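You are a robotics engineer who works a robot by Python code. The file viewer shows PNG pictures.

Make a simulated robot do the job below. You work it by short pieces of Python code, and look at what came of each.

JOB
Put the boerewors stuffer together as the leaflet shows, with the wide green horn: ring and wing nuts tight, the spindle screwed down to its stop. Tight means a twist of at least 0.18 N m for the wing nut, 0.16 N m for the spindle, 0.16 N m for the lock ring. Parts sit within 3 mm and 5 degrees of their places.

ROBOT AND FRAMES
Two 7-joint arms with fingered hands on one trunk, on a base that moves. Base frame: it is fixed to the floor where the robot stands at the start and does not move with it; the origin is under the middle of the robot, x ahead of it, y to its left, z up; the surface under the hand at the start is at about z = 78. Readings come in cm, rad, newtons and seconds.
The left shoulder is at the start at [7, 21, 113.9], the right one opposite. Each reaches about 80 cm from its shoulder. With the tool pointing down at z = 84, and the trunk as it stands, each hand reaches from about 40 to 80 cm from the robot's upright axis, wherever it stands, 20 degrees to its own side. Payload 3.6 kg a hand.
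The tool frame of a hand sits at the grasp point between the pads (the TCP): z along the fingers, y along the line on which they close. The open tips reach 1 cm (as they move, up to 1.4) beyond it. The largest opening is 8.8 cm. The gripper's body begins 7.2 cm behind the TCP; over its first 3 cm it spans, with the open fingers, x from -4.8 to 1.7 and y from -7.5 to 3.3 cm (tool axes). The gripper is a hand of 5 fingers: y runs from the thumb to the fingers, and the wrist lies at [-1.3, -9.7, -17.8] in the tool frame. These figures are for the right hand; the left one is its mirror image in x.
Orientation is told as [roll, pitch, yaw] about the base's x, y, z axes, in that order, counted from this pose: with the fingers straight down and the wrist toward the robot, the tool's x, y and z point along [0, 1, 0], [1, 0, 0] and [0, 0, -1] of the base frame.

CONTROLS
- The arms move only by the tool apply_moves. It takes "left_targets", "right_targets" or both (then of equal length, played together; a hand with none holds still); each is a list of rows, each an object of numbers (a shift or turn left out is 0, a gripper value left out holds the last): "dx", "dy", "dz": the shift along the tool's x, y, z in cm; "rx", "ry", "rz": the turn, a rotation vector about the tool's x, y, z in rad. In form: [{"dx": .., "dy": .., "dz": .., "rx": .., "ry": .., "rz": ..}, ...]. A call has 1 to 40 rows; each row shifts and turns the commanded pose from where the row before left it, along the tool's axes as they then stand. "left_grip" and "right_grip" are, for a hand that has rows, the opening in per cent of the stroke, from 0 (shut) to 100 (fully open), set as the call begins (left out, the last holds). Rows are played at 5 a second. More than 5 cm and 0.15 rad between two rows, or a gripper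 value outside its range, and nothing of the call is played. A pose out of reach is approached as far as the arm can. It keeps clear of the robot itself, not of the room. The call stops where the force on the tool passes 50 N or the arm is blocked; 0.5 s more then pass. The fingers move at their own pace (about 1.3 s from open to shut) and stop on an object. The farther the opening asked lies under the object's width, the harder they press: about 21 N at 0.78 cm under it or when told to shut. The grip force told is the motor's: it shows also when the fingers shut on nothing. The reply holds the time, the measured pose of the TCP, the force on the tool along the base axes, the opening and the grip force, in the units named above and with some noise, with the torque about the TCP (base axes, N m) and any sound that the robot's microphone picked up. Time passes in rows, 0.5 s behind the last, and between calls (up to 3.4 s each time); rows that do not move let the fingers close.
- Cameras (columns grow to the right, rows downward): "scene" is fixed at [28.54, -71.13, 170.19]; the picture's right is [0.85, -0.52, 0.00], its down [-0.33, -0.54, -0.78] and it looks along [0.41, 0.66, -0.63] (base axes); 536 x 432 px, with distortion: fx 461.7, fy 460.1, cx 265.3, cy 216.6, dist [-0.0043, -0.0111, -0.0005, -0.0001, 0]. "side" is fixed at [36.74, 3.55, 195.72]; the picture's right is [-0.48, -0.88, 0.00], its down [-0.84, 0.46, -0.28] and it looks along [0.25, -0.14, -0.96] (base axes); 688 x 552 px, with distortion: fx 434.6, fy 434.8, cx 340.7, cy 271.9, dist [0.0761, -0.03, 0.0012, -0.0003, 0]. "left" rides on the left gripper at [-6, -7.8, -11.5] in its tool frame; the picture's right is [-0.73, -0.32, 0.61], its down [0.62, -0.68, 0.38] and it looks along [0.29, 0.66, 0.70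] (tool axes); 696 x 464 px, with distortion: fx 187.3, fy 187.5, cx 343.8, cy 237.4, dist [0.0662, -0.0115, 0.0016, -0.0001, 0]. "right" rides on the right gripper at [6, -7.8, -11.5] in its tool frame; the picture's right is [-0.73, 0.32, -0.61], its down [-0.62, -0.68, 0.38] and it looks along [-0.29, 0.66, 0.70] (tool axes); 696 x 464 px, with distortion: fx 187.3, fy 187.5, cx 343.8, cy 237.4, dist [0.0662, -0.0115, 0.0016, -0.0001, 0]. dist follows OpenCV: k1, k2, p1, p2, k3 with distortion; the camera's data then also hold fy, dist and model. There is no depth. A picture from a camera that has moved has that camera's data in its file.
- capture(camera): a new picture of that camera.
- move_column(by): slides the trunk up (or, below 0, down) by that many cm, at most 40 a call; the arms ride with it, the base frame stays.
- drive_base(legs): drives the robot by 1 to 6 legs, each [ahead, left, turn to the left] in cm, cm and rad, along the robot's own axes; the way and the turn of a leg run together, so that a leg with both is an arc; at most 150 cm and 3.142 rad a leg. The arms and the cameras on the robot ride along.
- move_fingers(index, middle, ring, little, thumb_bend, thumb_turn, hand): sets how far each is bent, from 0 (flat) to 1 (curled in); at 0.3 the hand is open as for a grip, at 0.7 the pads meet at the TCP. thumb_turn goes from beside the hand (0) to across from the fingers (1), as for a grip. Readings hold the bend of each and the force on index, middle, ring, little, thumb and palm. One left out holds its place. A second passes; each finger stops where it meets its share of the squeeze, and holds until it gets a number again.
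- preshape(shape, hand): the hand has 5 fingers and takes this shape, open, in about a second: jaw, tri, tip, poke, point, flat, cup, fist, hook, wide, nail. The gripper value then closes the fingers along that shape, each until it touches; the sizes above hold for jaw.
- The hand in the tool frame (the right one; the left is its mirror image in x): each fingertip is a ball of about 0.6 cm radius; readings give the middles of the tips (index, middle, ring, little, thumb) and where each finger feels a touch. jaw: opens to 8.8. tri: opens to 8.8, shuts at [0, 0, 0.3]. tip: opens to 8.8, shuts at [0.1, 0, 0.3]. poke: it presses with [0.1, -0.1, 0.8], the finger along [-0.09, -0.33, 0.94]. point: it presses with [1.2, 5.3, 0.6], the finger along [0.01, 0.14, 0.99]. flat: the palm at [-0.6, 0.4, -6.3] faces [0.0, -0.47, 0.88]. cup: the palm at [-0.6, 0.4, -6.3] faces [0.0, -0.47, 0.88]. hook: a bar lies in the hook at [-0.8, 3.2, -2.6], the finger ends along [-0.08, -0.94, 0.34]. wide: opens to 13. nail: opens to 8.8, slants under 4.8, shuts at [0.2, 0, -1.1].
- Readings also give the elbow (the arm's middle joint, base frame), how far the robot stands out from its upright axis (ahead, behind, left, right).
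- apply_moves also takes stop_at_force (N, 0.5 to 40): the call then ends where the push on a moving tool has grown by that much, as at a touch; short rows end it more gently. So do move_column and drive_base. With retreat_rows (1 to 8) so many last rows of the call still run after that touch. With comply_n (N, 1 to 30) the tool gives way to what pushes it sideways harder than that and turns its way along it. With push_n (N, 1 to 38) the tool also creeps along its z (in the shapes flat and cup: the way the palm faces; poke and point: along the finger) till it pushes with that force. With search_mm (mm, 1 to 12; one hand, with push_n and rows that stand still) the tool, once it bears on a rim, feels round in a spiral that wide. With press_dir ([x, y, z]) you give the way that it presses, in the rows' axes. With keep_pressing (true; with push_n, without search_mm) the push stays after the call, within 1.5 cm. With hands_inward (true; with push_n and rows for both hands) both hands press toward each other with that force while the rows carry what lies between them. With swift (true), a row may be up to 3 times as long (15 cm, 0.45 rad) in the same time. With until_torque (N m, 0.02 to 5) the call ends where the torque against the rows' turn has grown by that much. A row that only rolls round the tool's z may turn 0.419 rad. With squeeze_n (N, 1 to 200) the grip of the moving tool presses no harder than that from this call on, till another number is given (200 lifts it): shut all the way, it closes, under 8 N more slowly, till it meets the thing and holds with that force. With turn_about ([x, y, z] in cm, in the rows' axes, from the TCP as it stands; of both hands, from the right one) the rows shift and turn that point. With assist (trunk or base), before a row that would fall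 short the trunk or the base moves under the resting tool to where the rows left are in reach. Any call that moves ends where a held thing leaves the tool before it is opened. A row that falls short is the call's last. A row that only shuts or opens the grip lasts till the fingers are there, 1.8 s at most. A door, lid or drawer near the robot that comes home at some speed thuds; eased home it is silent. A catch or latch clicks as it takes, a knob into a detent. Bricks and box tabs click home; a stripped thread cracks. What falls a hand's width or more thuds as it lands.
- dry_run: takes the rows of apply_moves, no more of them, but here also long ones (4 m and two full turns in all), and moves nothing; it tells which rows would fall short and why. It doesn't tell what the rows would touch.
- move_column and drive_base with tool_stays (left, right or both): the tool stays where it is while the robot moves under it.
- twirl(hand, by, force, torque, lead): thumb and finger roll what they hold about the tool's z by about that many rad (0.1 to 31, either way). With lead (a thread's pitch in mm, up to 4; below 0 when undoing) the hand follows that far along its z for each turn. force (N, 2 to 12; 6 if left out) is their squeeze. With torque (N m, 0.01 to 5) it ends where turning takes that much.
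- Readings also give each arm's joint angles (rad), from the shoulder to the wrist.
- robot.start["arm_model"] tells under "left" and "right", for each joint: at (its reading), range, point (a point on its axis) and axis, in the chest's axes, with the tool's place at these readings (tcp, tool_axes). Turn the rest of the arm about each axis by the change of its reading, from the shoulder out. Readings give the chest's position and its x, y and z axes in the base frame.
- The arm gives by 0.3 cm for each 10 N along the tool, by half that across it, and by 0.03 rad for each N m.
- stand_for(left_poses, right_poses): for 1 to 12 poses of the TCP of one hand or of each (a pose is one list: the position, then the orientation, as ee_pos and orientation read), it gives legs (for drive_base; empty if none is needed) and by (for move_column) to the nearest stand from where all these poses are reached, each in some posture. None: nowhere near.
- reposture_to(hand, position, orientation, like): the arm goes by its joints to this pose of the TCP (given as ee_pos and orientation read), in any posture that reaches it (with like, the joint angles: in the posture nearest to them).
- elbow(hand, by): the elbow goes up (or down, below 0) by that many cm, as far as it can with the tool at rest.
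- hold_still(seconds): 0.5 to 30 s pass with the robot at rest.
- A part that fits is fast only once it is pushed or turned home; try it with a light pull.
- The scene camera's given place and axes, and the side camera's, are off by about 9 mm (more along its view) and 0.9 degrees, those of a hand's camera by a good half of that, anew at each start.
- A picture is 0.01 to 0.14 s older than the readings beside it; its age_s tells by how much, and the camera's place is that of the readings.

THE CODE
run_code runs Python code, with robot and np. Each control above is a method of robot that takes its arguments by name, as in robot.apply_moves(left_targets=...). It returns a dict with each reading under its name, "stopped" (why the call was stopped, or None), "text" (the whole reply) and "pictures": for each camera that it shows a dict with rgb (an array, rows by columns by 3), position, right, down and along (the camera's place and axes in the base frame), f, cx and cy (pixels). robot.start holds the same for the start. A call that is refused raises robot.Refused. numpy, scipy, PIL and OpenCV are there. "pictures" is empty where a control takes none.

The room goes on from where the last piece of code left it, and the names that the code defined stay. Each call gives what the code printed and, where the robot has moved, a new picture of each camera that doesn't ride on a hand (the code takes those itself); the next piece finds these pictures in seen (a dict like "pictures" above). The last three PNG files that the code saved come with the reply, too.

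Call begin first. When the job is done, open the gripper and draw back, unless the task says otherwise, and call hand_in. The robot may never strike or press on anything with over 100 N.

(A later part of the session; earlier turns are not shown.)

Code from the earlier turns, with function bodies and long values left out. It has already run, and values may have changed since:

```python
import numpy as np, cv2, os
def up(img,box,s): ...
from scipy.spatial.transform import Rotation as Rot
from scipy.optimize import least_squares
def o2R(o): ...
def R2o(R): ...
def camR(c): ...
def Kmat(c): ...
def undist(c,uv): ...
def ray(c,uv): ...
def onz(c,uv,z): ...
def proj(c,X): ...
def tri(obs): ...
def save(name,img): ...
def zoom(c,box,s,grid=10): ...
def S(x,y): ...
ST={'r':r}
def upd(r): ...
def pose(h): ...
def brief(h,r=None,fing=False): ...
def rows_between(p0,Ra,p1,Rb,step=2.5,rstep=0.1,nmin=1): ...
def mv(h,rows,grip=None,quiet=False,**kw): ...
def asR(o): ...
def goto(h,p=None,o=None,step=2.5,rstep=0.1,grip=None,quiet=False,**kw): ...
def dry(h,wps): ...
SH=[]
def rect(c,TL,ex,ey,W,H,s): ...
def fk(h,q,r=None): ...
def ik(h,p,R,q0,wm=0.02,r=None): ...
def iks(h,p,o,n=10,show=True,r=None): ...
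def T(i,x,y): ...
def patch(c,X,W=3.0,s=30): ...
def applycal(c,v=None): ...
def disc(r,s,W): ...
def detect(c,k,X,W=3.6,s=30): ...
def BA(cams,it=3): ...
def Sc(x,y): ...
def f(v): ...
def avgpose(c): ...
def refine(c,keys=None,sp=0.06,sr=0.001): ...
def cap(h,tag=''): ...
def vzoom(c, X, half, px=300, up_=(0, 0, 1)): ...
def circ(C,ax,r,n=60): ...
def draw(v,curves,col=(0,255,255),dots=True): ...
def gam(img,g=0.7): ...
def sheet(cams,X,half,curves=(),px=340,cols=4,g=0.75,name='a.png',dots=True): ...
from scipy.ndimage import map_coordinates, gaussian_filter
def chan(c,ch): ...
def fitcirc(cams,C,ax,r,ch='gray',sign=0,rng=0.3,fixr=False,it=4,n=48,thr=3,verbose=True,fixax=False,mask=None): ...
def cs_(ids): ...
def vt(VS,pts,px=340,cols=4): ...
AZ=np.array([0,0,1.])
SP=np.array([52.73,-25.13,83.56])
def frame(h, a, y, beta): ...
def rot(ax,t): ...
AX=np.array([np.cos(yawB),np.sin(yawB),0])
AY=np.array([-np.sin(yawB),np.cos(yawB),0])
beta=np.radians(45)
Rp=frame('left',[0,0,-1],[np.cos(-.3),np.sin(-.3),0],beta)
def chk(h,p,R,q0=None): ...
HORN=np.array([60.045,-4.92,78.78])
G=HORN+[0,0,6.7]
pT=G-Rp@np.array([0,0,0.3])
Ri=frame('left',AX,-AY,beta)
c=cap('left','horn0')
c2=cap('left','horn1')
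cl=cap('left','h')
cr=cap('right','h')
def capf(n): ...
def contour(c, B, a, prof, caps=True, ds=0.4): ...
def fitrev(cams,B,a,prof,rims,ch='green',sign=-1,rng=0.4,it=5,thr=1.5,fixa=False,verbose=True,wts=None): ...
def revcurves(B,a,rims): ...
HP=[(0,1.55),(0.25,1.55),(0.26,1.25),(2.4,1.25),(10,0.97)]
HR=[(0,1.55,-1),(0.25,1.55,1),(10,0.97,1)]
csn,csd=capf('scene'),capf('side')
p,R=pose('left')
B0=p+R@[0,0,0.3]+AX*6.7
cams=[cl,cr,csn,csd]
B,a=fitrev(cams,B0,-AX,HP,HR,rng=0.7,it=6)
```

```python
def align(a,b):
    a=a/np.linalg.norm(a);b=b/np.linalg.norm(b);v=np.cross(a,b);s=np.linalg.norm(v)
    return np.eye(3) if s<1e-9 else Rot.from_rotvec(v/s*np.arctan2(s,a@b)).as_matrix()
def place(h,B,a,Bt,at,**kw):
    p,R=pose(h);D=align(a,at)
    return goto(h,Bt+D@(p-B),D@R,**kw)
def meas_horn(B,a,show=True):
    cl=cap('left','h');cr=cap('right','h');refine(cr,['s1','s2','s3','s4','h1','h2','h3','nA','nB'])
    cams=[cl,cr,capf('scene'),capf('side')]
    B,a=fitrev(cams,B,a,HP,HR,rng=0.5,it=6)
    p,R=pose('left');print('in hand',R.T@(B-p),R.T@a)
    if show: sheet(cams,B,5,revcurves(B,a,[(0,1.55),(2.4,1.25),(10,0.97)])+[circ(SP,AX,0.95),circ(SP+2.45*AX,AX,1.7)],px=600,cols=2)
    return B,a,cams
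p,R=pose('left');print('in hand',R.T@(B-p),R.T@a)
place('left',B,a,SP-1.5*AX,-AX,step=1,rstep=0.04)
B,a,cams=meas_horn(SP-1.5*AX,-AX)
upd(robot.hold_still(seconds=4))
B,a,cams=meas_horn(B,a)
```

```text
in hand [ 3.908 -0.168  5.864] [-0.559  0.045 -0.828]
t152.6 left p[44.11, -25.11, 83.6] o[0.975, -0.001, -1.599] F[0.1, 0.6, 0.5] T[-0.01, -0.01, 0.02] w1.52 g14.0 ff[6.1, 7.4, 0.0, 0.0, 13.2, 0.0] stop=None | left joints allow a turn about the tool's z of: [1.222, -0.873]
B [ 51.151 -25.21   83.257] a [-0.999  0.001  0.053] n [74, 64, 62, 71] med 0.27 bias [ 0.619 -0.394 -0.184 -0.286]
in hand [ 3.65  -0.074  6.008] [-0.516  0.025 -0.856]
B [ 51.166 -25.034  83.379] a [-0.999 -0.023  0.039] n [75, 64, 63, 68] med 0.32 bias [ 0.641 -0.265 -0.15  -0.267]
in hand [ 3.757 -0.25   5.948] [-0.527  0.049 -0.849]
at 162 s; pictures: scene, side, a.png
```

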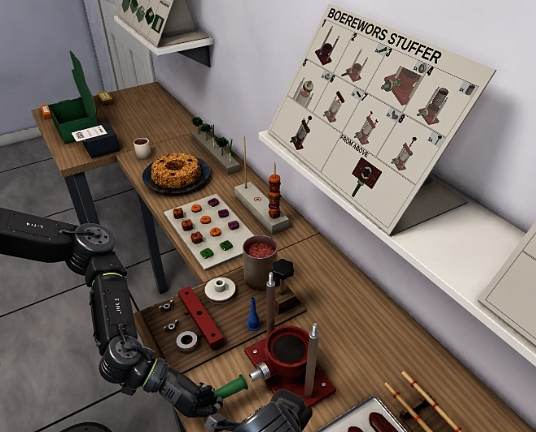

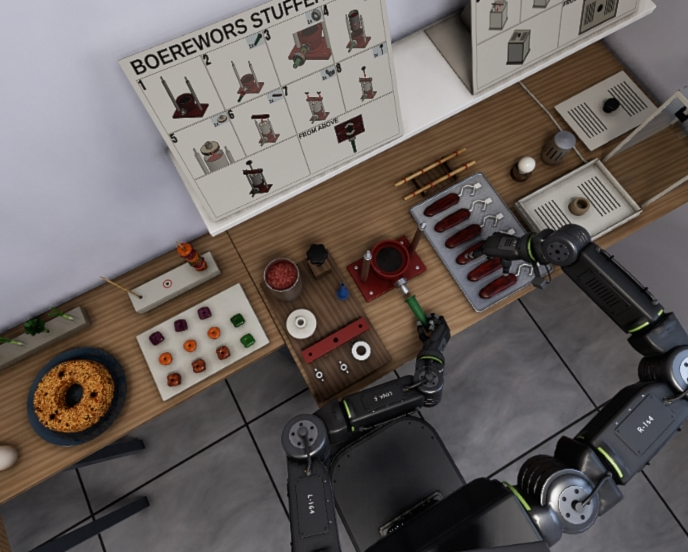

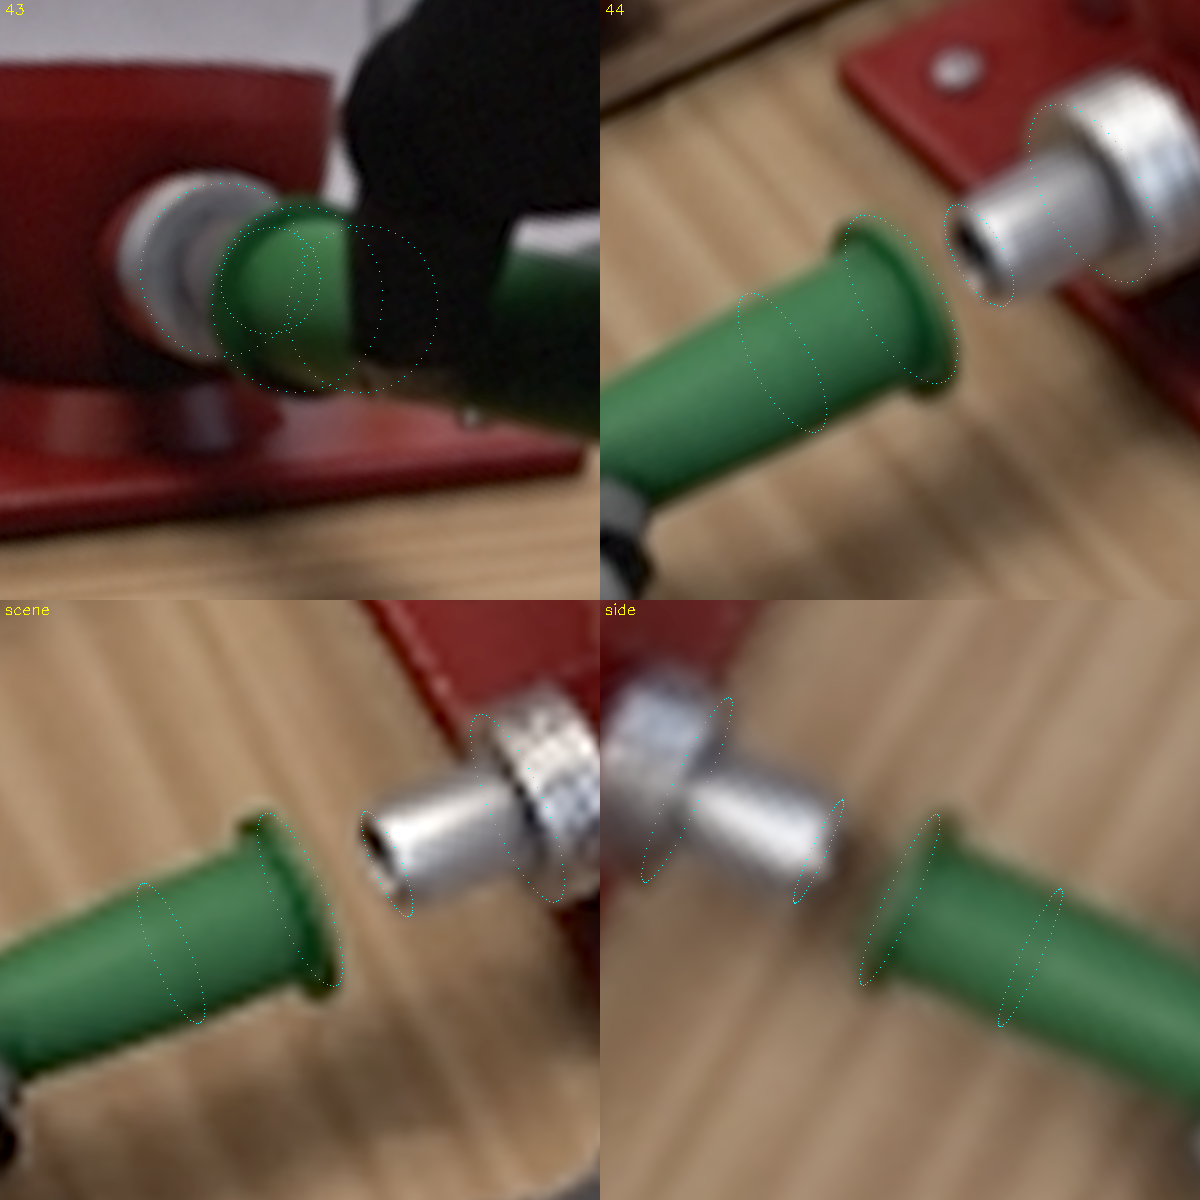

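```python
_chan=chan
def chan(c,ch):
    im=c['rgb'].astype(np.float32)
    if ch=='ngreen': return 200*(im[...,1]-im[...,0])/(im[...,1]+im[...,0]+12)
    if ch=='metal': return 200*(im[...,2]-im[...,0])/(im[...,2]+im[...,0]+20)
    return _chan(c,ch)
SPP=[(0,0.97),(2.45,0.97),(2.46,1.72),(3.85,1.72)]
allc=cs_([5,6,11,12,13,14,15,16,17,21,22,23])
print('spout all');SB,sa=fitrev(allc,SP,AX,SPP,[(0,0.95,-1),(2.46,1.72,-1),(3.85,1.72,1)],ch='metal',rng=0.4,fixa=True)
lc=[SH[39],SH[41],SH[43]]
for c in lc: applycal(c)
print('spout + low left');SB2,sa=fitrev(allc+lc,SP,AX,SPP,[(0,0.95,-1),(2.46,1.72,-1),(3.85,1.72,1)],ch='metal',rng=0.4,fixa=True)
cv=[circ(SB2,AX,0.97),circ(SB2+2.45*AX,AX,1.72),circ(SB2+3.85*AX,AX,1.72)]
sheet(lc+[SH[17],SH[16],SH[22]],SB2+2*AX,3,cv,px=450,cols=3,g=0.55)
c=SH[43]
save('b.png',zoom(gam(c['rgb'],0.45),(300,215,420,360),8))
```

```text
spout all
B [ 52.712 -25.155  83.542] a [ 1.     0.012 -0.   ] n [75, 72, 73, 65, 63, 73, 74, 73, 78, 75, 74, 78] med 0.38 bias [ 0.69   0.659 -0.044 -0.622 -0.384 -0.595  0.389  0.52   0.624  0.496  0.582 -0.122]
spout + low left
B [ 52.7   -25.152  83.599] a [ 1.     0.012 -0.   ] n [75, 72, 74, 66, 63, 73, 74, 73, 79, 75, 74, 78, 69, 65, 64] med 0.41 bias [ 0.664  0.534 -0.098 -0.621 -0.339 -0.585  0.303  0.548  0.674  0.458  0.497 -0.181  1.004  1.052  1.136]
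at 162 s; pictures: a.png, b.png
```

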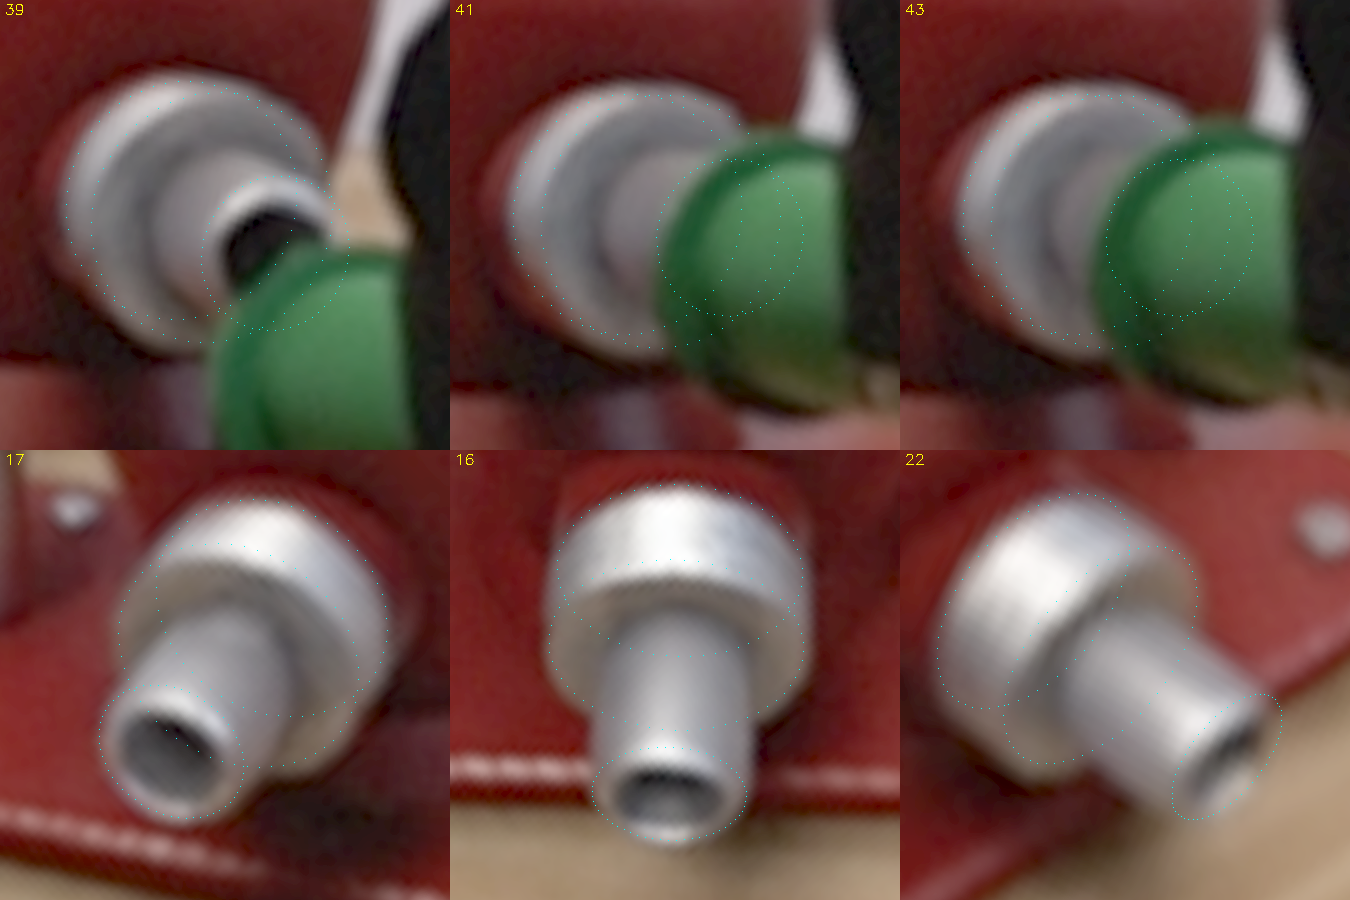

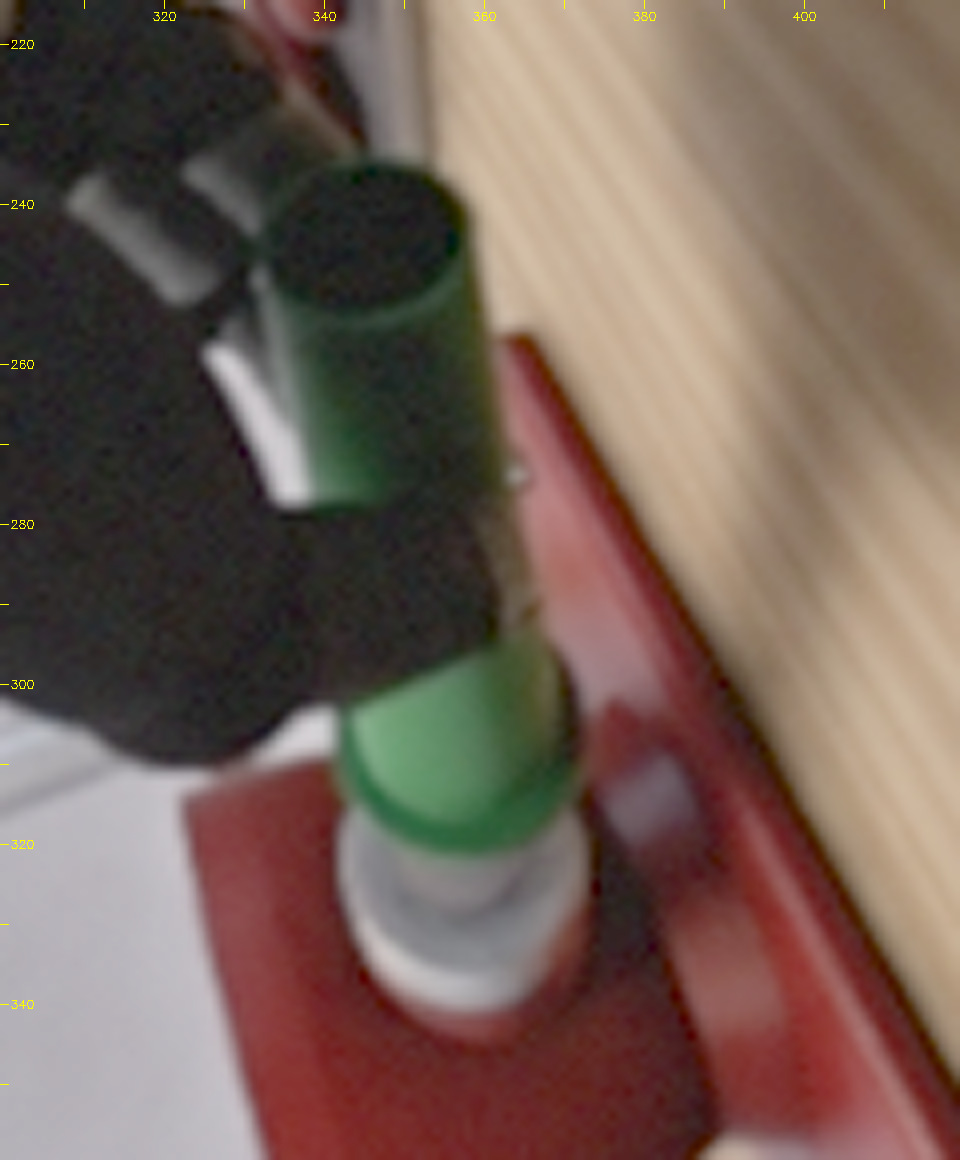

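```python
SP=np.array([52.70,-25.15,83.58])
HP=[(0,1.62),(0.25,1.62),(0.26,1.28),(2.4,1.28),(10,0.97)];HR=[(0,1.62,-1),(0.25,1.62,1),(10,0.97,1)]
Bm=np.array([51.16,-25.12,83.38]);am=np.array([-1,-0.012,0.042])
place('left',Bm,am,SP-0.5*AX,-AX,step=0.5,rstep=0.02)
B,a,cams=meas_horn(SP-0.5*AX,-AX,show=False)
print('off axis',(B-SP)@AY,(B-SP)[2],'along',(B-SP)@AX)
Bn=SP-0.5*AX
sheet(cams,Bn,4,revcurves(Bn,-AX,[(0,1.62),(2.4,1.28),(10,0.97)])+[circ(SP+2.45*AX,AX,1.78)],px=600,cols=2,g=0.55);
```

```text
t165.2 left p[45.1, -25.16, 83.45] o[1.014, 0.001, -1.6] F[0.1, -0.3, 0.6] T[-0.01, -0.02, 0.01] w1.53 g14.2 ff[6.6, 7.9, 0.0, 0.0, 13.2, 0.0] stop=None | left joints allow a turn about the tool's z of: [1.222, -0.698]
B [ 52.188 -25.282  83.357] a [-1.     0.016  0.008] n [74, 64, 62, 72] med 0.36 bias [ 0.155 -0.55  -0.211 -0.368]
in hand [ 3.672 -0.095  6.075] [-0.521  0.013 -0.853]
off axis -0.12606332478980511 -0.22266322840715702 along -0.5138215203448185
at 167 s; pictures: scene, side, a.png
```

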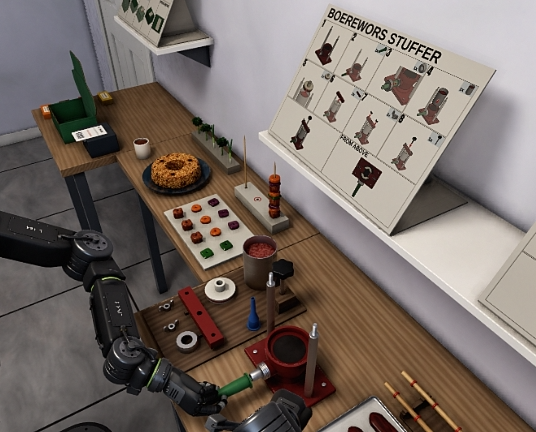

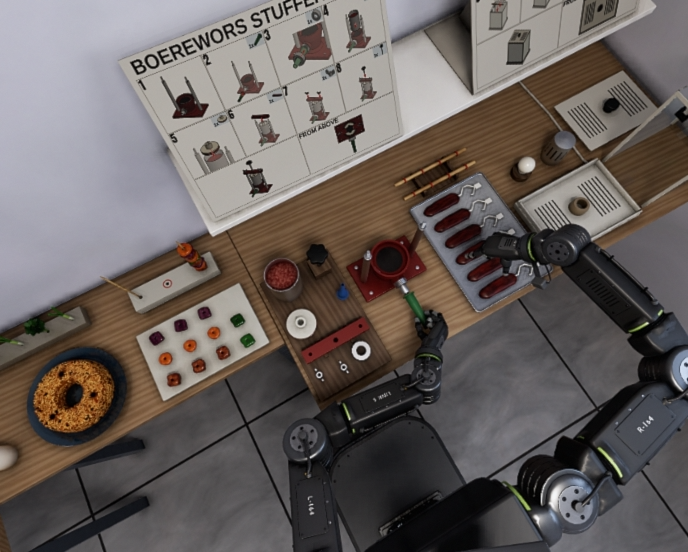

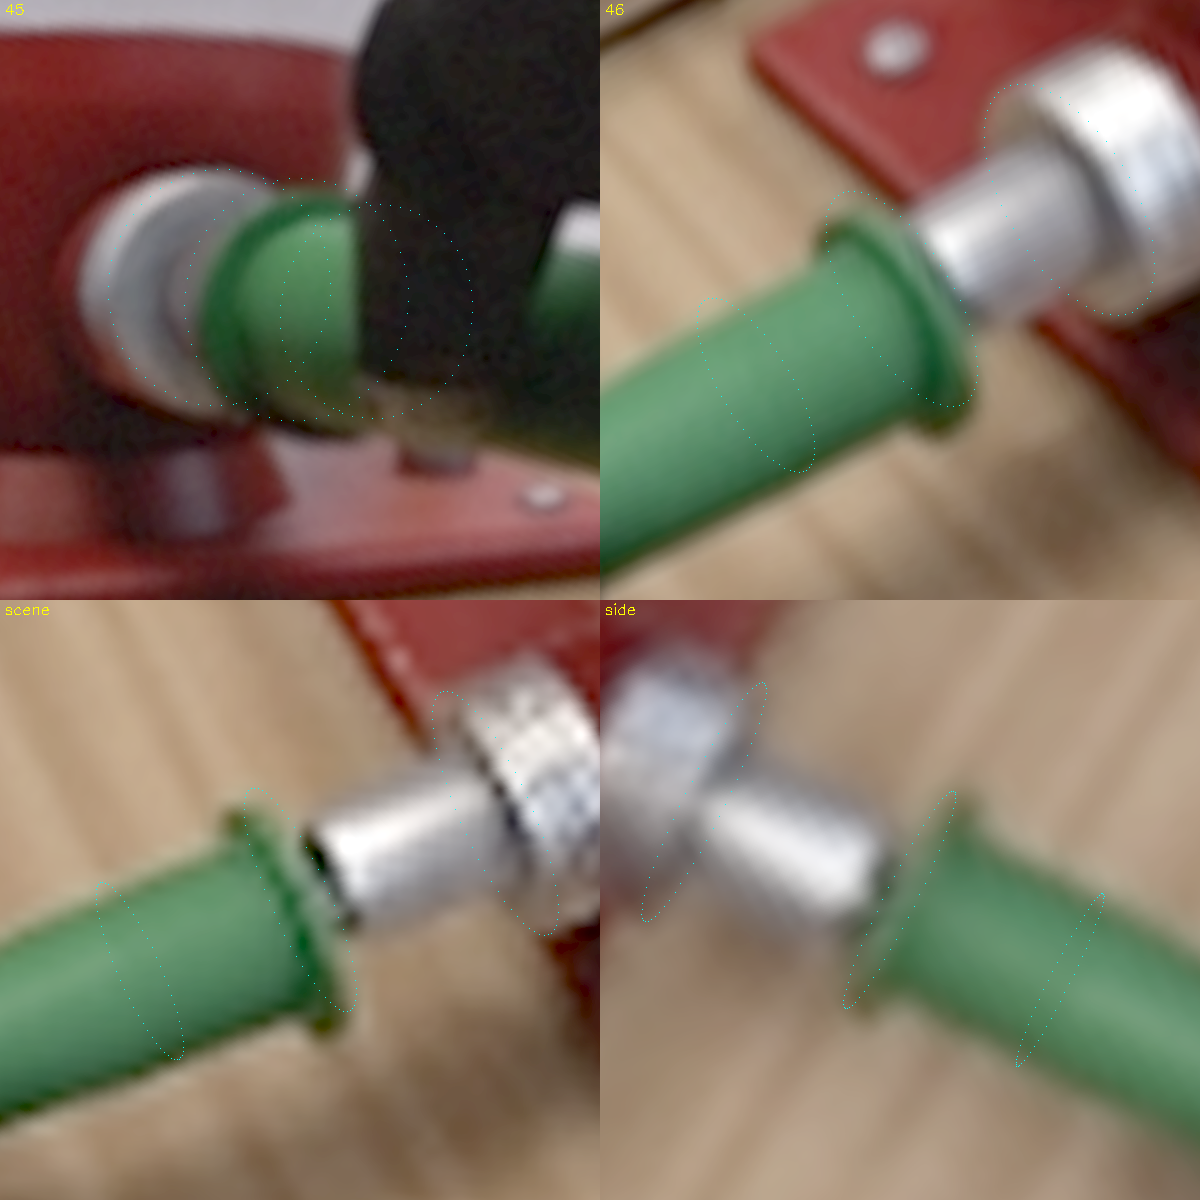

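```python
def shift(h,d,step=1.0,**kw):
    p,R=pose(h);return goto(h,p+np.array(d,float),R,step=step,**kw)
shift('left',[0,0.08,0.22])
r=shift('left',1.3*AX,step=0.12,stop_at_force=2.5)
B,a,cams=meas_horn(pose('left')[0]+pose('left')[1]@[3.68,-0.1,6.05],-AX,show=False)
print('off axis',(B-SP)@AY,(B-SP)[2],'along',(B-SP)@AX);brief('left')
Bn=SP+((B-SP)@AX)*AX
sheet(cams,Bn,4,revcurves(Bn,-AX,[(0,1.62),(2.4,1.28),(10,0.97)])+[circ(SP+2.45*AX,AX,1.78)],px=500,cols=2,g=0.55);
```

```text
t169.4 left p[45.16, -24.99, 83.66] o[1.014, 0.001, -1.6] F[0.2, -1.5, 0.0] T[-0.04, 0.01, 0.01] w1.5 g14.1 ff[6.1, 6.5, 0.1, 0.1, 12.1, 0.1] stop=None | left joints allow a turn about the tool's z of: [1.222, -0.698]
t171.9 left p[46.5, -24.96, 83.61] o[1.015, -0.001, -1.598] F[-0.7, 0.2, -0.5] T[-0.03, 0.01, 0.01] w1.5 g14.1 ff[6.2, 6.3, 0.0, 0.0, 12.2, 0.0] stop=None | left joints allow a turn about the tool's z of: [1.047, -0.698]
B [ 53.423 -25.125  83.535] a [-1.    -0.002  0.01 ] n [73, 63, 62, 71] med 0.34 bias [ 0.396 -0.352 -0.129 -0.42 ]
in hand [ 3.595 -0.033  5.93 ] [-0.519  0.029 -0.854]
off axis 0.016011458425801574 -0.0448984054729209 along 0.7228782381046972
t173.2 left p[46.49, -24.97, 83.61] o[1.015, 0.0, -1.598] F[0.19, 0.14, -0.27] T[-0.02, 0.0, 0.0] w1.5 g14.4 ff[6.2, 6.3, 0.1, 0.0, 12.1, 0.0] stop=None
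at 174 s; pictures: scene, side, a.png
```

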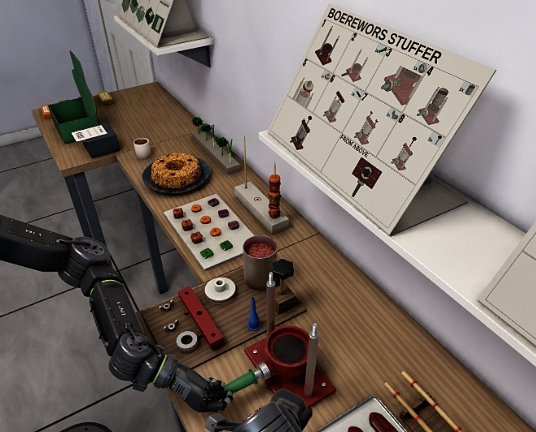

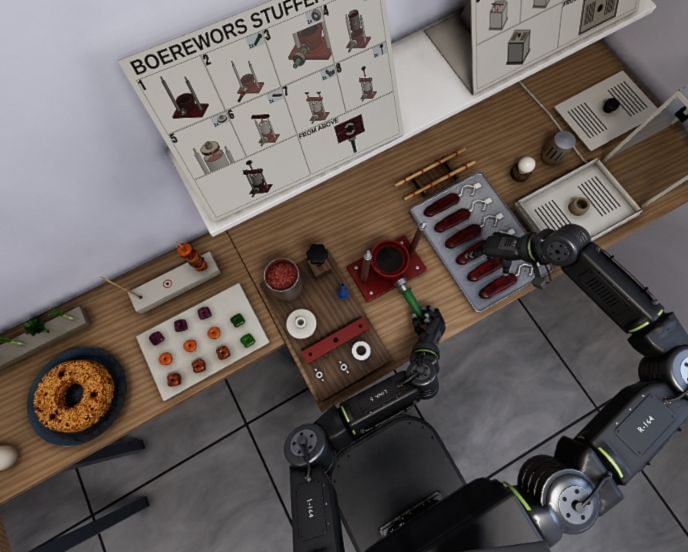

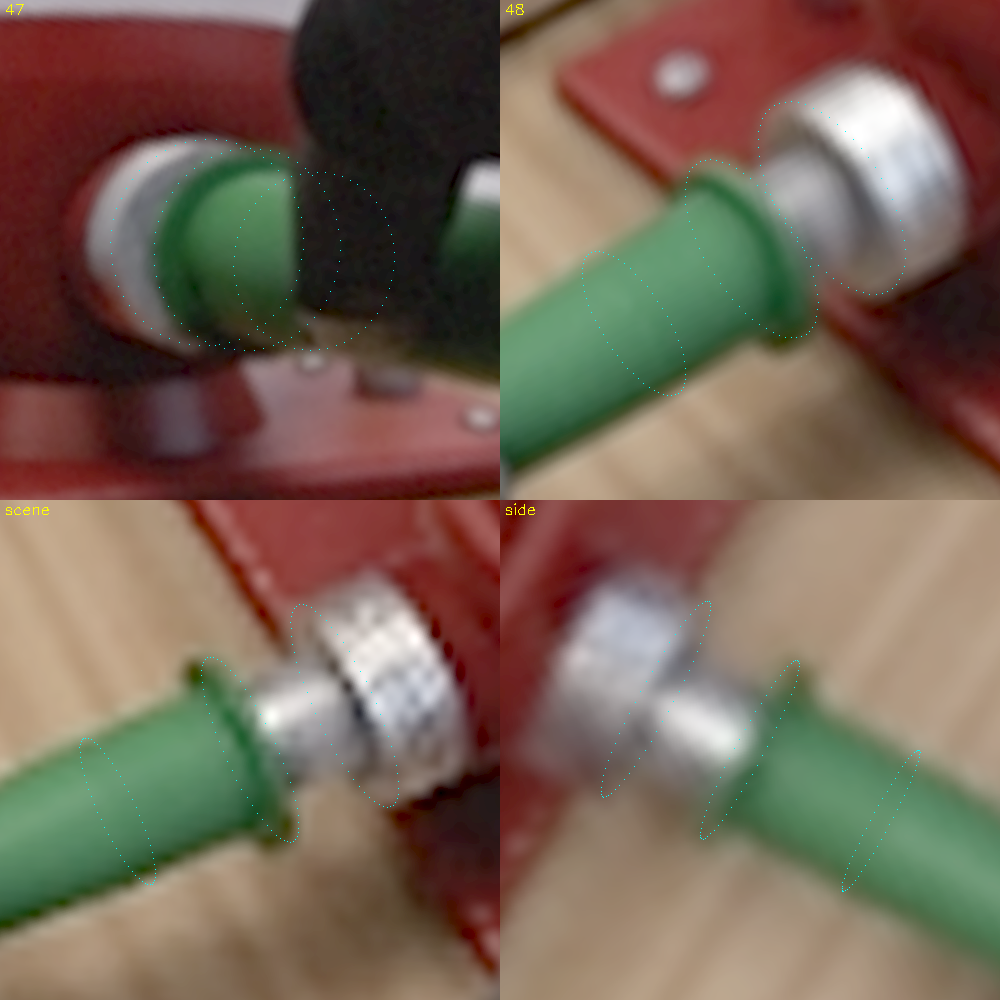

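```python
r=shift('left',2.2*AX,step=0.12,stop_at_force=6)
B,a,cams=meas_horn(pose('left')[0]+pose('left')[1]@[3.6,-0.03,5.93],-AX,show=False)
print('off axis',(B-SP)@AY,(B-SP)[2],'along',(B-SP)@AX);brief('left',fing=True)
Bn=SP+2.45*AX
sheet(cams,Bn,4,revcurves(Bn,-AX,[(0,1.62),(2.4,1.28),(10,0.97)]),px=500,cols=2,g=0.55);
```

```text
t180.1 left p[48.22, -25.12, 83.65] o[1.015, 0.0, -1.6] F[-3.0, -0.5, -0.8] T[-0.02, 0.0, -0.03] w1.5 g14.1 ff[6.8, 6.8, 0.0, 0.0, 13.4, 0.0] stop=stopped in row 19 (left hand): the force on the tool changed by as much as was asked; the commanded pose now lies on the row's line, as far along as the tool got | left joints allow a turn about the tool's z of: [1.047, -0.524] / stopped in row 19 (left hand): the force on the tool changed by as much as was asked; the commanded pose now lies on the row's line, as far along as the tool got
B [ 55.106 -25.071  83.508] a [-1.    -0.011  0.012] n [73, 69, 63, 70] med 0.35 bias [ 0.595 -0.151 -0.238 -0.39 ]
in hand [ 3.519 -0.23   5.915] [-0.517  0.041 -0.855]
off axis 0.05055177067486423 -0.0717151895744621 along 2.406326318091785
t181.4 left p[48.22, -25.1, 83.64] o[1.015, 0.0, -1.6] F[-2.54, 0.49, -0.53] T[0.03, -0.01, 0.0] w1.5 g13.9 ff[6.6, 7.0, 0.1, 0.0, 13.4, 0.1] stop=None
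   tips[[-0.81, 1.23, 0.3], [0.66, 1.29, 0.3], [2.13, -0.38, -5.49], [3.07, -0.36, -5.9], [-0.12, -1.38, 0.19]] bend[0.65, 0.64, 1.0, 1.0, 0.62, 1.0] q[0.929, -0.127, -1.562, 1.435, -0.073, -0.89, -0.026] elbow[31.0, 14.3, 95.76]
at 182 s; pictures: scene, side, a.png
```

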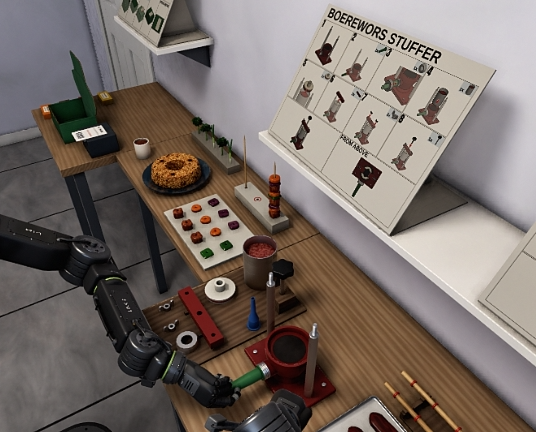

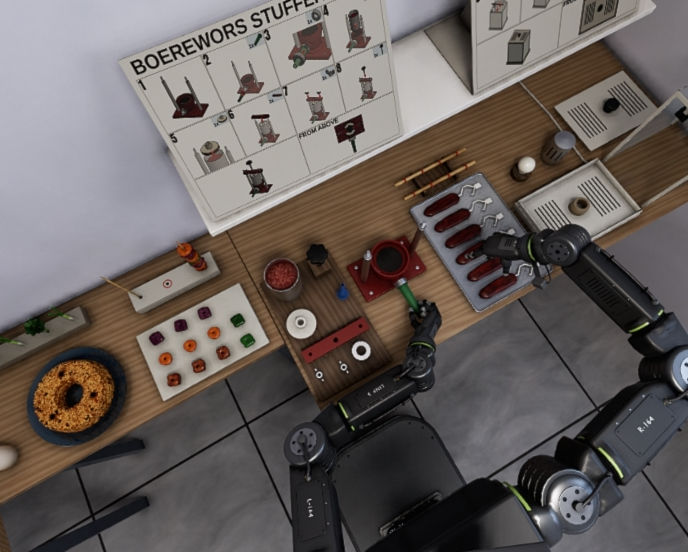

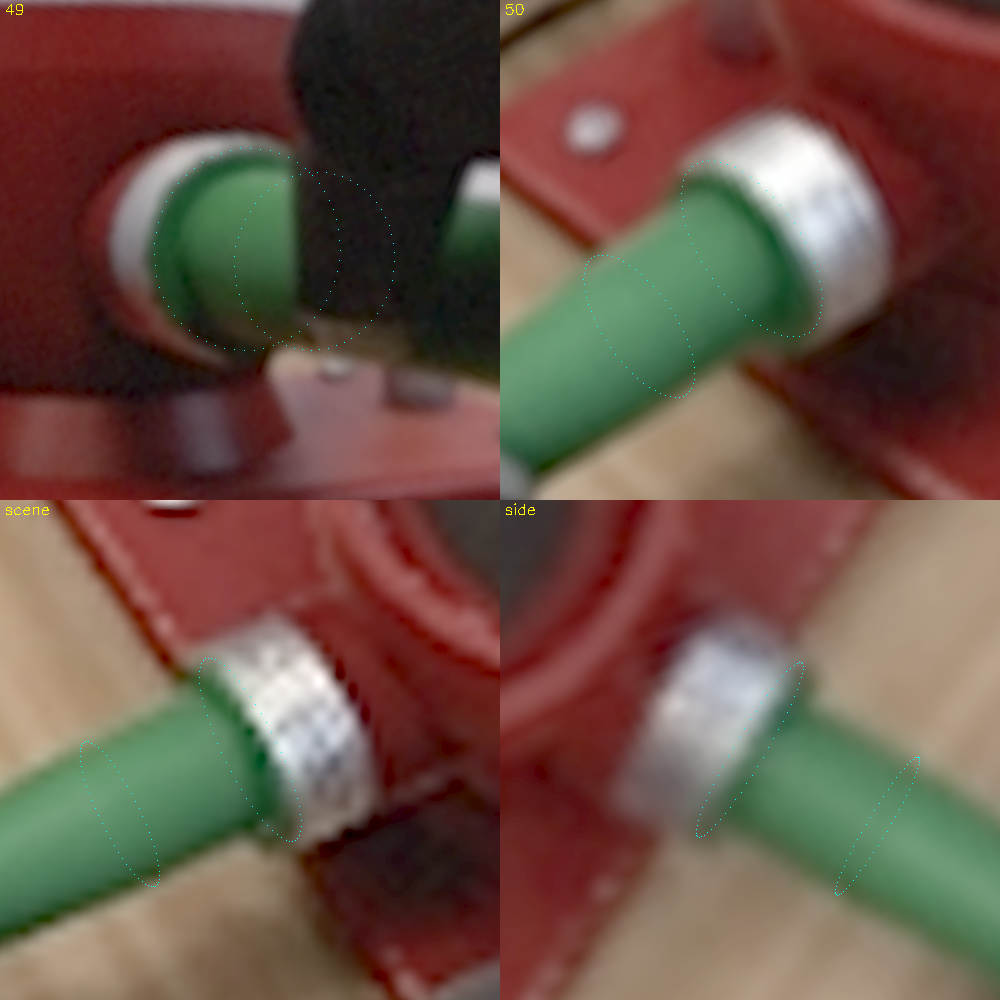

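```python
mv('left',[{},{}],grip=0,squeeze_n=4)
mv('left',[{},{},{}],grip=30)
B,a,cams=meas_horn(B,a,show=False)
print('off axis',(B-SP)@AY,(B-SP)[2],'along',(B-SP)@AX);brief('left',fing=True)
sheet(cams,Bn-3*AX,7,revcurves(Bn,-AX,[(0,1.62),(2.4,1.28),(10,0.97)]),px=500,cols=2,g=0.55);
```

```text
t184.8 left p[48.18, -25.11, 83.65] o[1.015, 0.0, -1.6] F[-3.03, 0.74, -0.45] T[0.01, -0.01, 0.02] w1.49 g4.7 ff[3.5, 3.9, 0.0, 0.0, 5.7, 0.0] stop=None | left joints allow a turn about the tool's z of: [1.047, -0.524]
t186.7 left p[48.23, -25.17, 83.54] o[1.015, 0.0, -1.6] F[-0.65, 0.01, 0.05] T[-0.01, 0.03, 0.04] w2.56 g0.1 ff[0.1, 0.0, 0.1, 0.1, 0.0, 0.0] stop=None | left joints allow a turn about the tool's z of: [1.047, -0.524]
B [ 55.039 -25.075  83.494] a [-1.    -0.021 -0.02 ] n [69, 60, 61, 71] med 0.29 bias [-0.246  0.061  0.116 -0.219]
in hand [ 3.551 -0.294  5.803] [-0.544  0.05  -0.838]
off axis 0.04706509915396288 -0.08562153044795195 along 2.3396680898062985
t188.0 left p[48.23, -25.17, 83.54] o[1.015, 0.0, -1.6] F[-0.36, 0.16, 0.42] T[0.0, 0.01, -0.03] w2.56 g0.1 ff[0.1, 0.0, 0.0, 0.0, 0.1, 0.0] stop=None
   tips[[-0.7, 1.9, 0.44], [0.82, 1.94, 0.33], [2.14, -0.54, -4.61], [3.03, -0.69, -5.15], [-0.05, -1.95, 0.29]] bend[0.58, 0.58, 0.95, 0.96, 0.58, 1.0] q[0.929, -0.127, -1.562, 1.433, -0.073, -0.888, -0.026] elbow[31.14, 14.24, 95.97]
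at 188 s; pictures: scene, side, a.png
```

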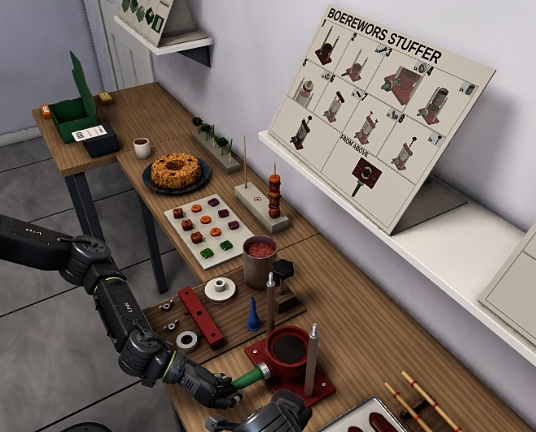

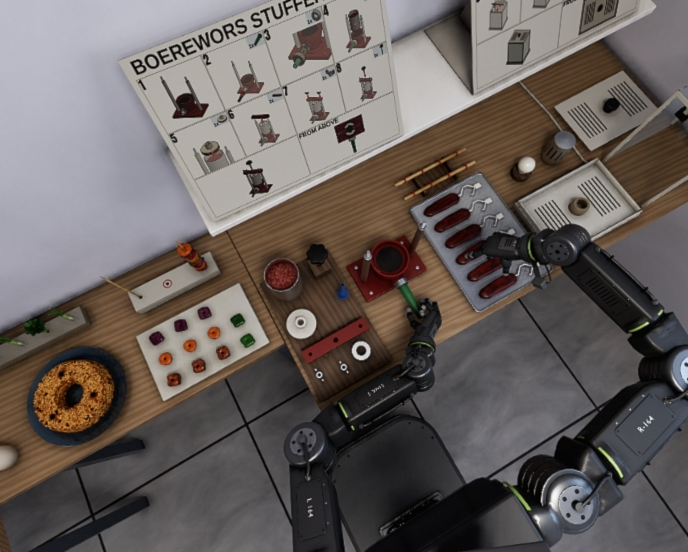

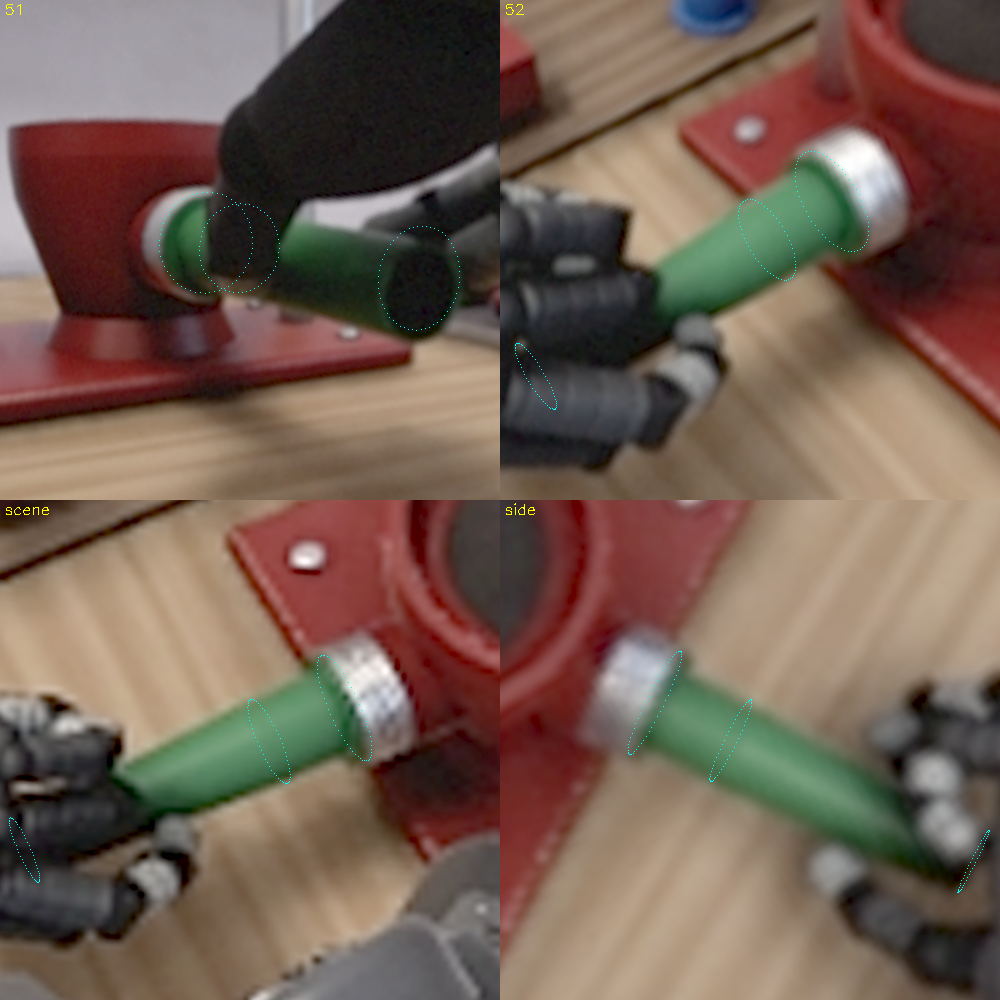

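```python
mv('left',[{},{}],grip=55)
shift('left',[-2,0,4],step=1.0)
goto('left',[44,-20,96],frame('left',AX,-AY,beta))
goto('left',[46,0,102],[-0.1,0,-0.8])
goto('left',[48,18,104],[-0.4,0,-0.4])
betaR=np.radians(40)
for psi in [-0.8,-0.95,-1.1]:
    Rr_=frame('right',[0,0,-1],[np.cos(psi),np.sin(psi),0],betaR);q=chk('right',[45.57,-7.26,80.2],Rr_)
for ph in [-1.0,-0.7,-0.35,0,0.35,0.6]:
    Ri=rot(AX,ph)@frame('right',AX,AY,betaR); chk('right',[55,-25.2,83.55],Ri,q)
chk('right',[43,-25.2,83.55],frame('right',AX,AY,betaR),q);chk('right',[43,-25.2,83.55],rot(AX,-0.6)@frame('right',AX,AY,betaR),q)
```

```text
t191.6 left p[48.23, -25.17, 83.54] o[1.015, 0.0, -1.6] F[0.16, -0.07, -0.03] T[0.02, -0.02, 0.03] w4.7 g0.1 ff[0.0, 0.0, 0.0, 0.0, 0.0, 0.1] stop=None | left joints allow a turn about the tool's z of: [1.047, -0.524]
t193.0 left p[46.23, -25.08, 87.69] o[1.015, 0.0, -1.6] F[-0.4, 1.4, 0.9] T[0.0, 0.01, -0.03] w4.7 g0.0 ff[0.0, 0.1, 0.0, 0.1, 0.0, 0.0] stop=None | left joints allow a turn about the tool's z of: [1.222, -0.698]
t194.4 left p[44.05, -20.11, 95.99] o[0.788, -0.001, -1.561] F[0.4, -0.4, 0.0] T[0.0, -0.01, -0.01] w4.7 g0.0 ff[0.0, 0.0, 0.0, 0.1, 0.0, 0.1] stop=None | left joints allow a turn about the tool's z of: [1.571, -0.873]
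t197.4 left p[46.01, 0.02, 101.87] o[-0.101, 0.004, -0.798] F[0.3, -1.0, 0.2] T[-0.01, 0.02, 0.0] w4.7 g0.1 ff[0.0, 0.0, 0.0, 0.0, 0.0, 0.0] stop=None | left joints allow a turn about the tool's z of: [1.571, -2.094]
t199.6 left p[47.86, 18.11, 104.13] o[-0.402, -0.007, -0.403] F[-1.0, -0.8, 0.6] T[-0.01, -0.02, 0.0] w4.7 g0.1 ff[0.0, 0.0, 0.0, 0.0, 0.0, 0.0] stop=None | left joints allow a turn about the tool's z of: [1.222, -1.92]
[45.6 -7.3 80.2] [ 0.7  0.  -0.8] q [-0.14  0.06 -0.47  2.14  2.66  1.2  -1.64] err 0.00 marg 0.21 j5 elbow [  5. -22.  84.] wrist [30. -9. 93.]
[45.6 -7.3 80.2] [ 0.7   0.   -0.95] q [-0.2  -0.11 -0.44  2.1   2.45  1.19 -1.61] err 0.00 marg 0.23 j6 elbow [  4. -16.  84.] wrist [30. -7. 93.]
[45.6 -7.3 80.2] [ 0.7  0.  -1.1] q [-0.2  -0.2  -0.45  2.05  2.28  1.23 -1.5 ] err 0.00 marg 0.19 j6 elbow [  4. -14.  85.] wrist [30. -4. 93.]
[ 55.  -25.2  83.6] [-0.87  1.    1.58] q [ 0.23 -0.3   0.2   1.93  2.86  1.41  0.58] err 0.00 marg 0.00 j5 elbow [ 16. -13.  87.] wrist [ 42. -20.  98.]
[ 55.  -25.2  83.6] [-0.87  0.7   1.58] q [ 0.31 -0.4   0.32  1.89  2.86  1.41  0.63] err 3.59 marg 0.00 j2 elbow [ 18. -10.  88.] wrist [ 43. -21.  99.]
[ 55.  -25.2  83.6] [-0.87  0.35  1.58] q [ 0.81  1.11 -1.15  1.88  0.98 -0.61 -1.17] err 0.00 marg 0.63 j4 elbow [ 19. -47. 104.] wrist [ 42. -30.  99.]
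[ 55.  -25.2  83.6] [-0.87  0.    1.58] q [ 0.34  1.   -0.57  1.77  1.52 -0.58 -1.71] err 0.00 marg 0.74 j4 elbow [ 15. -46.  99.] wrist [ 42. -35.  96.]
[ 55.  -25.2  83.6] [-0.87 -0.35  1.58] q [ 0.14  0.69 -0.13  1.61  1.81 -0.85 -2.03] err 0.00 marg 0.57 j6 elbow [ 13. -40.  92.] wrist [ 42. -39.  92.]
[ 55.  -25.2  83.6] [-0.87 -0.6   1.58] q [ 0.13  0.56 -0.    1.47  1.99 -0.98 -2.14] err 0.00 marg 0.43 j6 elbow [ 13. -37.  89.] wrist [ 42. -40.  88.]
[ 43.  -25.2  83.6] [-0.87  0.    1.58] q [ 0.2   1.45 -0.84  2.17  1.2  -0.11 -1.24] err 0.00 marg 0.34 j4 elbow [ 10. -51. 109.] wrist [ 30. -35.  96.]
[ 43.  -25.2  83.6] [-0.87  0.6   1.58] q [-0.15 -0.4   0.09  2.33  2.86  1.41  0.78] err 6.38 marg 0.00 j6 elbow [ 6. -9. 86.] wrist [ 31. -18.  98.]
at 200 s; pictures: scene, side
```

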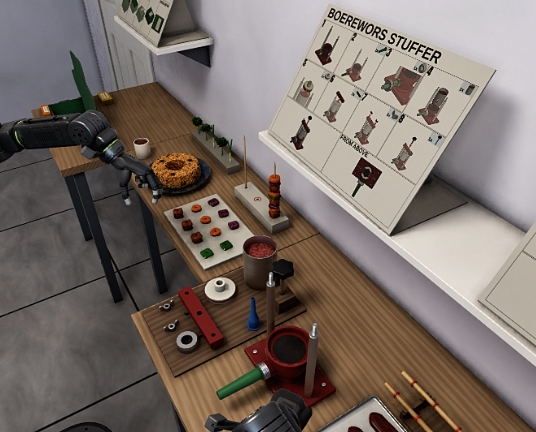

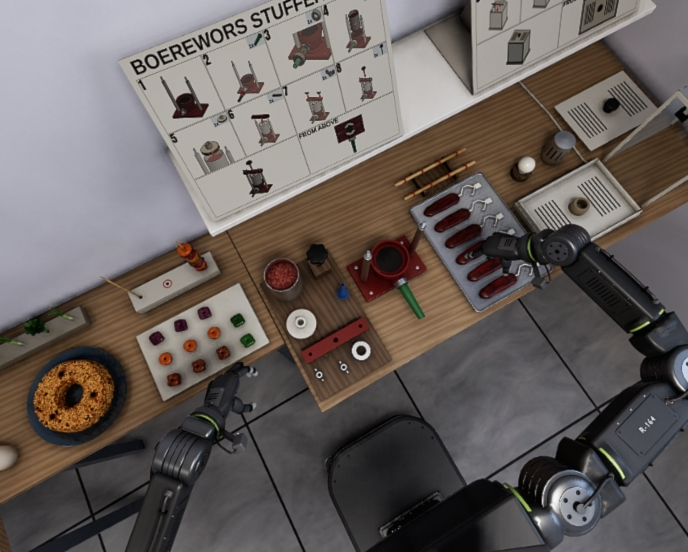

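```python
q0=np.array([1.7,0.5,-2.0,2.1,0.8,-1.1,2.3])
for psi in [-0.6,-0.8,-0.95]:
    Rr_=frame('right',[0,0,-1],[np.cos(psi),np.sin(psi),0],betaR);q=chk('right',[45.57,-7.26,80.2],Rr_,q0)
q0=np.array([0.81,1.11,-1.15,1.88,0.98,-0.61,-1.17])
for ph in [-0.7,-1.0]:
    Ri=rot(AX,ph)@frame('right',AX,AY,betaR); q0=chk('right',[55,-25.2,83.55],Ri,q0)
psi=-0.85;Rrp=frame('right',[0,0,-1],[np.cos(psi),np.sin(psi),0],betaR)
print(ST['r']['right_joint angles'])
dry('right',[([46,-25,100],[0.2,0,0.2]),([45.6,-7.3,92],Rrp),([45.6,-7.3,80.2],Rrp)])
```

```text
[45.6 -7.3 80.2] [ 0.7 -0.  -0.6] q [ 0.19  0.57 -0.85  2.16 -0.19 -1.23  1.89] err 0.00 marg 0.18 j6 elbow [ 14. -36.  89.] wrist [ 31. -12.  93.]
[45.6 -7.3 80.2] [ 0.7  0.  -0.8] q [-0.16  0.02 -0.44  2.14 -0.49 -1.17  1.45] err 0.00 marg 0.24 j6 elbow [  5. -20.  84.] wrist [30. -9. 93.]
[45.6 -7.3 80.2] [ 0.7   0.   -0.95] q [ 1.29  0.62 -2.04  2.11  0.17 -1.41  3.  ] err 3.63 marg 0.00 j6 elbow [ 32. -37. 106.] wrist [ 32. -10.  94.]
[ 55.  -25.2  83.6] [-0.87  0.7   1.58] q [ 1.05  1.03 -1.43  1.94  0.66 -0.91 -0.98] err 0.00 marg 0.51 j6 elbow [ 23. -46. 106.] wrist [ 42. -25.  99.]
[ 55.  -25.2  83.6] [-0.87  1.    1.58] q [ 1.31  0.9  -1.78  1.93  0.54 -1.13 -0.87] err 0.00 marg 0.28 j6 elbow [ 27. -43. 109.] wrist [ 42. -20.  98.]
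[1.761, 1.492, -1.803, 1.646, 1.99, -0.995, -0.543]
6 rows: right hand would fall short: row 5, 6 (row 5: joint 6, 7 at its end (1 is at the shoulder); short by 2.7 cm and 0.157 rad; another posture of the arm reaches the last pose; with assist the robot looks for a place from which the rows are in reach)
right fingertips at the last pose, as now bent (base frame): [[48.9, -10.6, 80.0], [43.2, -9.1, 82.7], [41.9, -9.8, 82.4], [41.0, -10.5, 82.2], [42.5, -3.4, 80.1]]
at 202 s; pictures: scene, side
```

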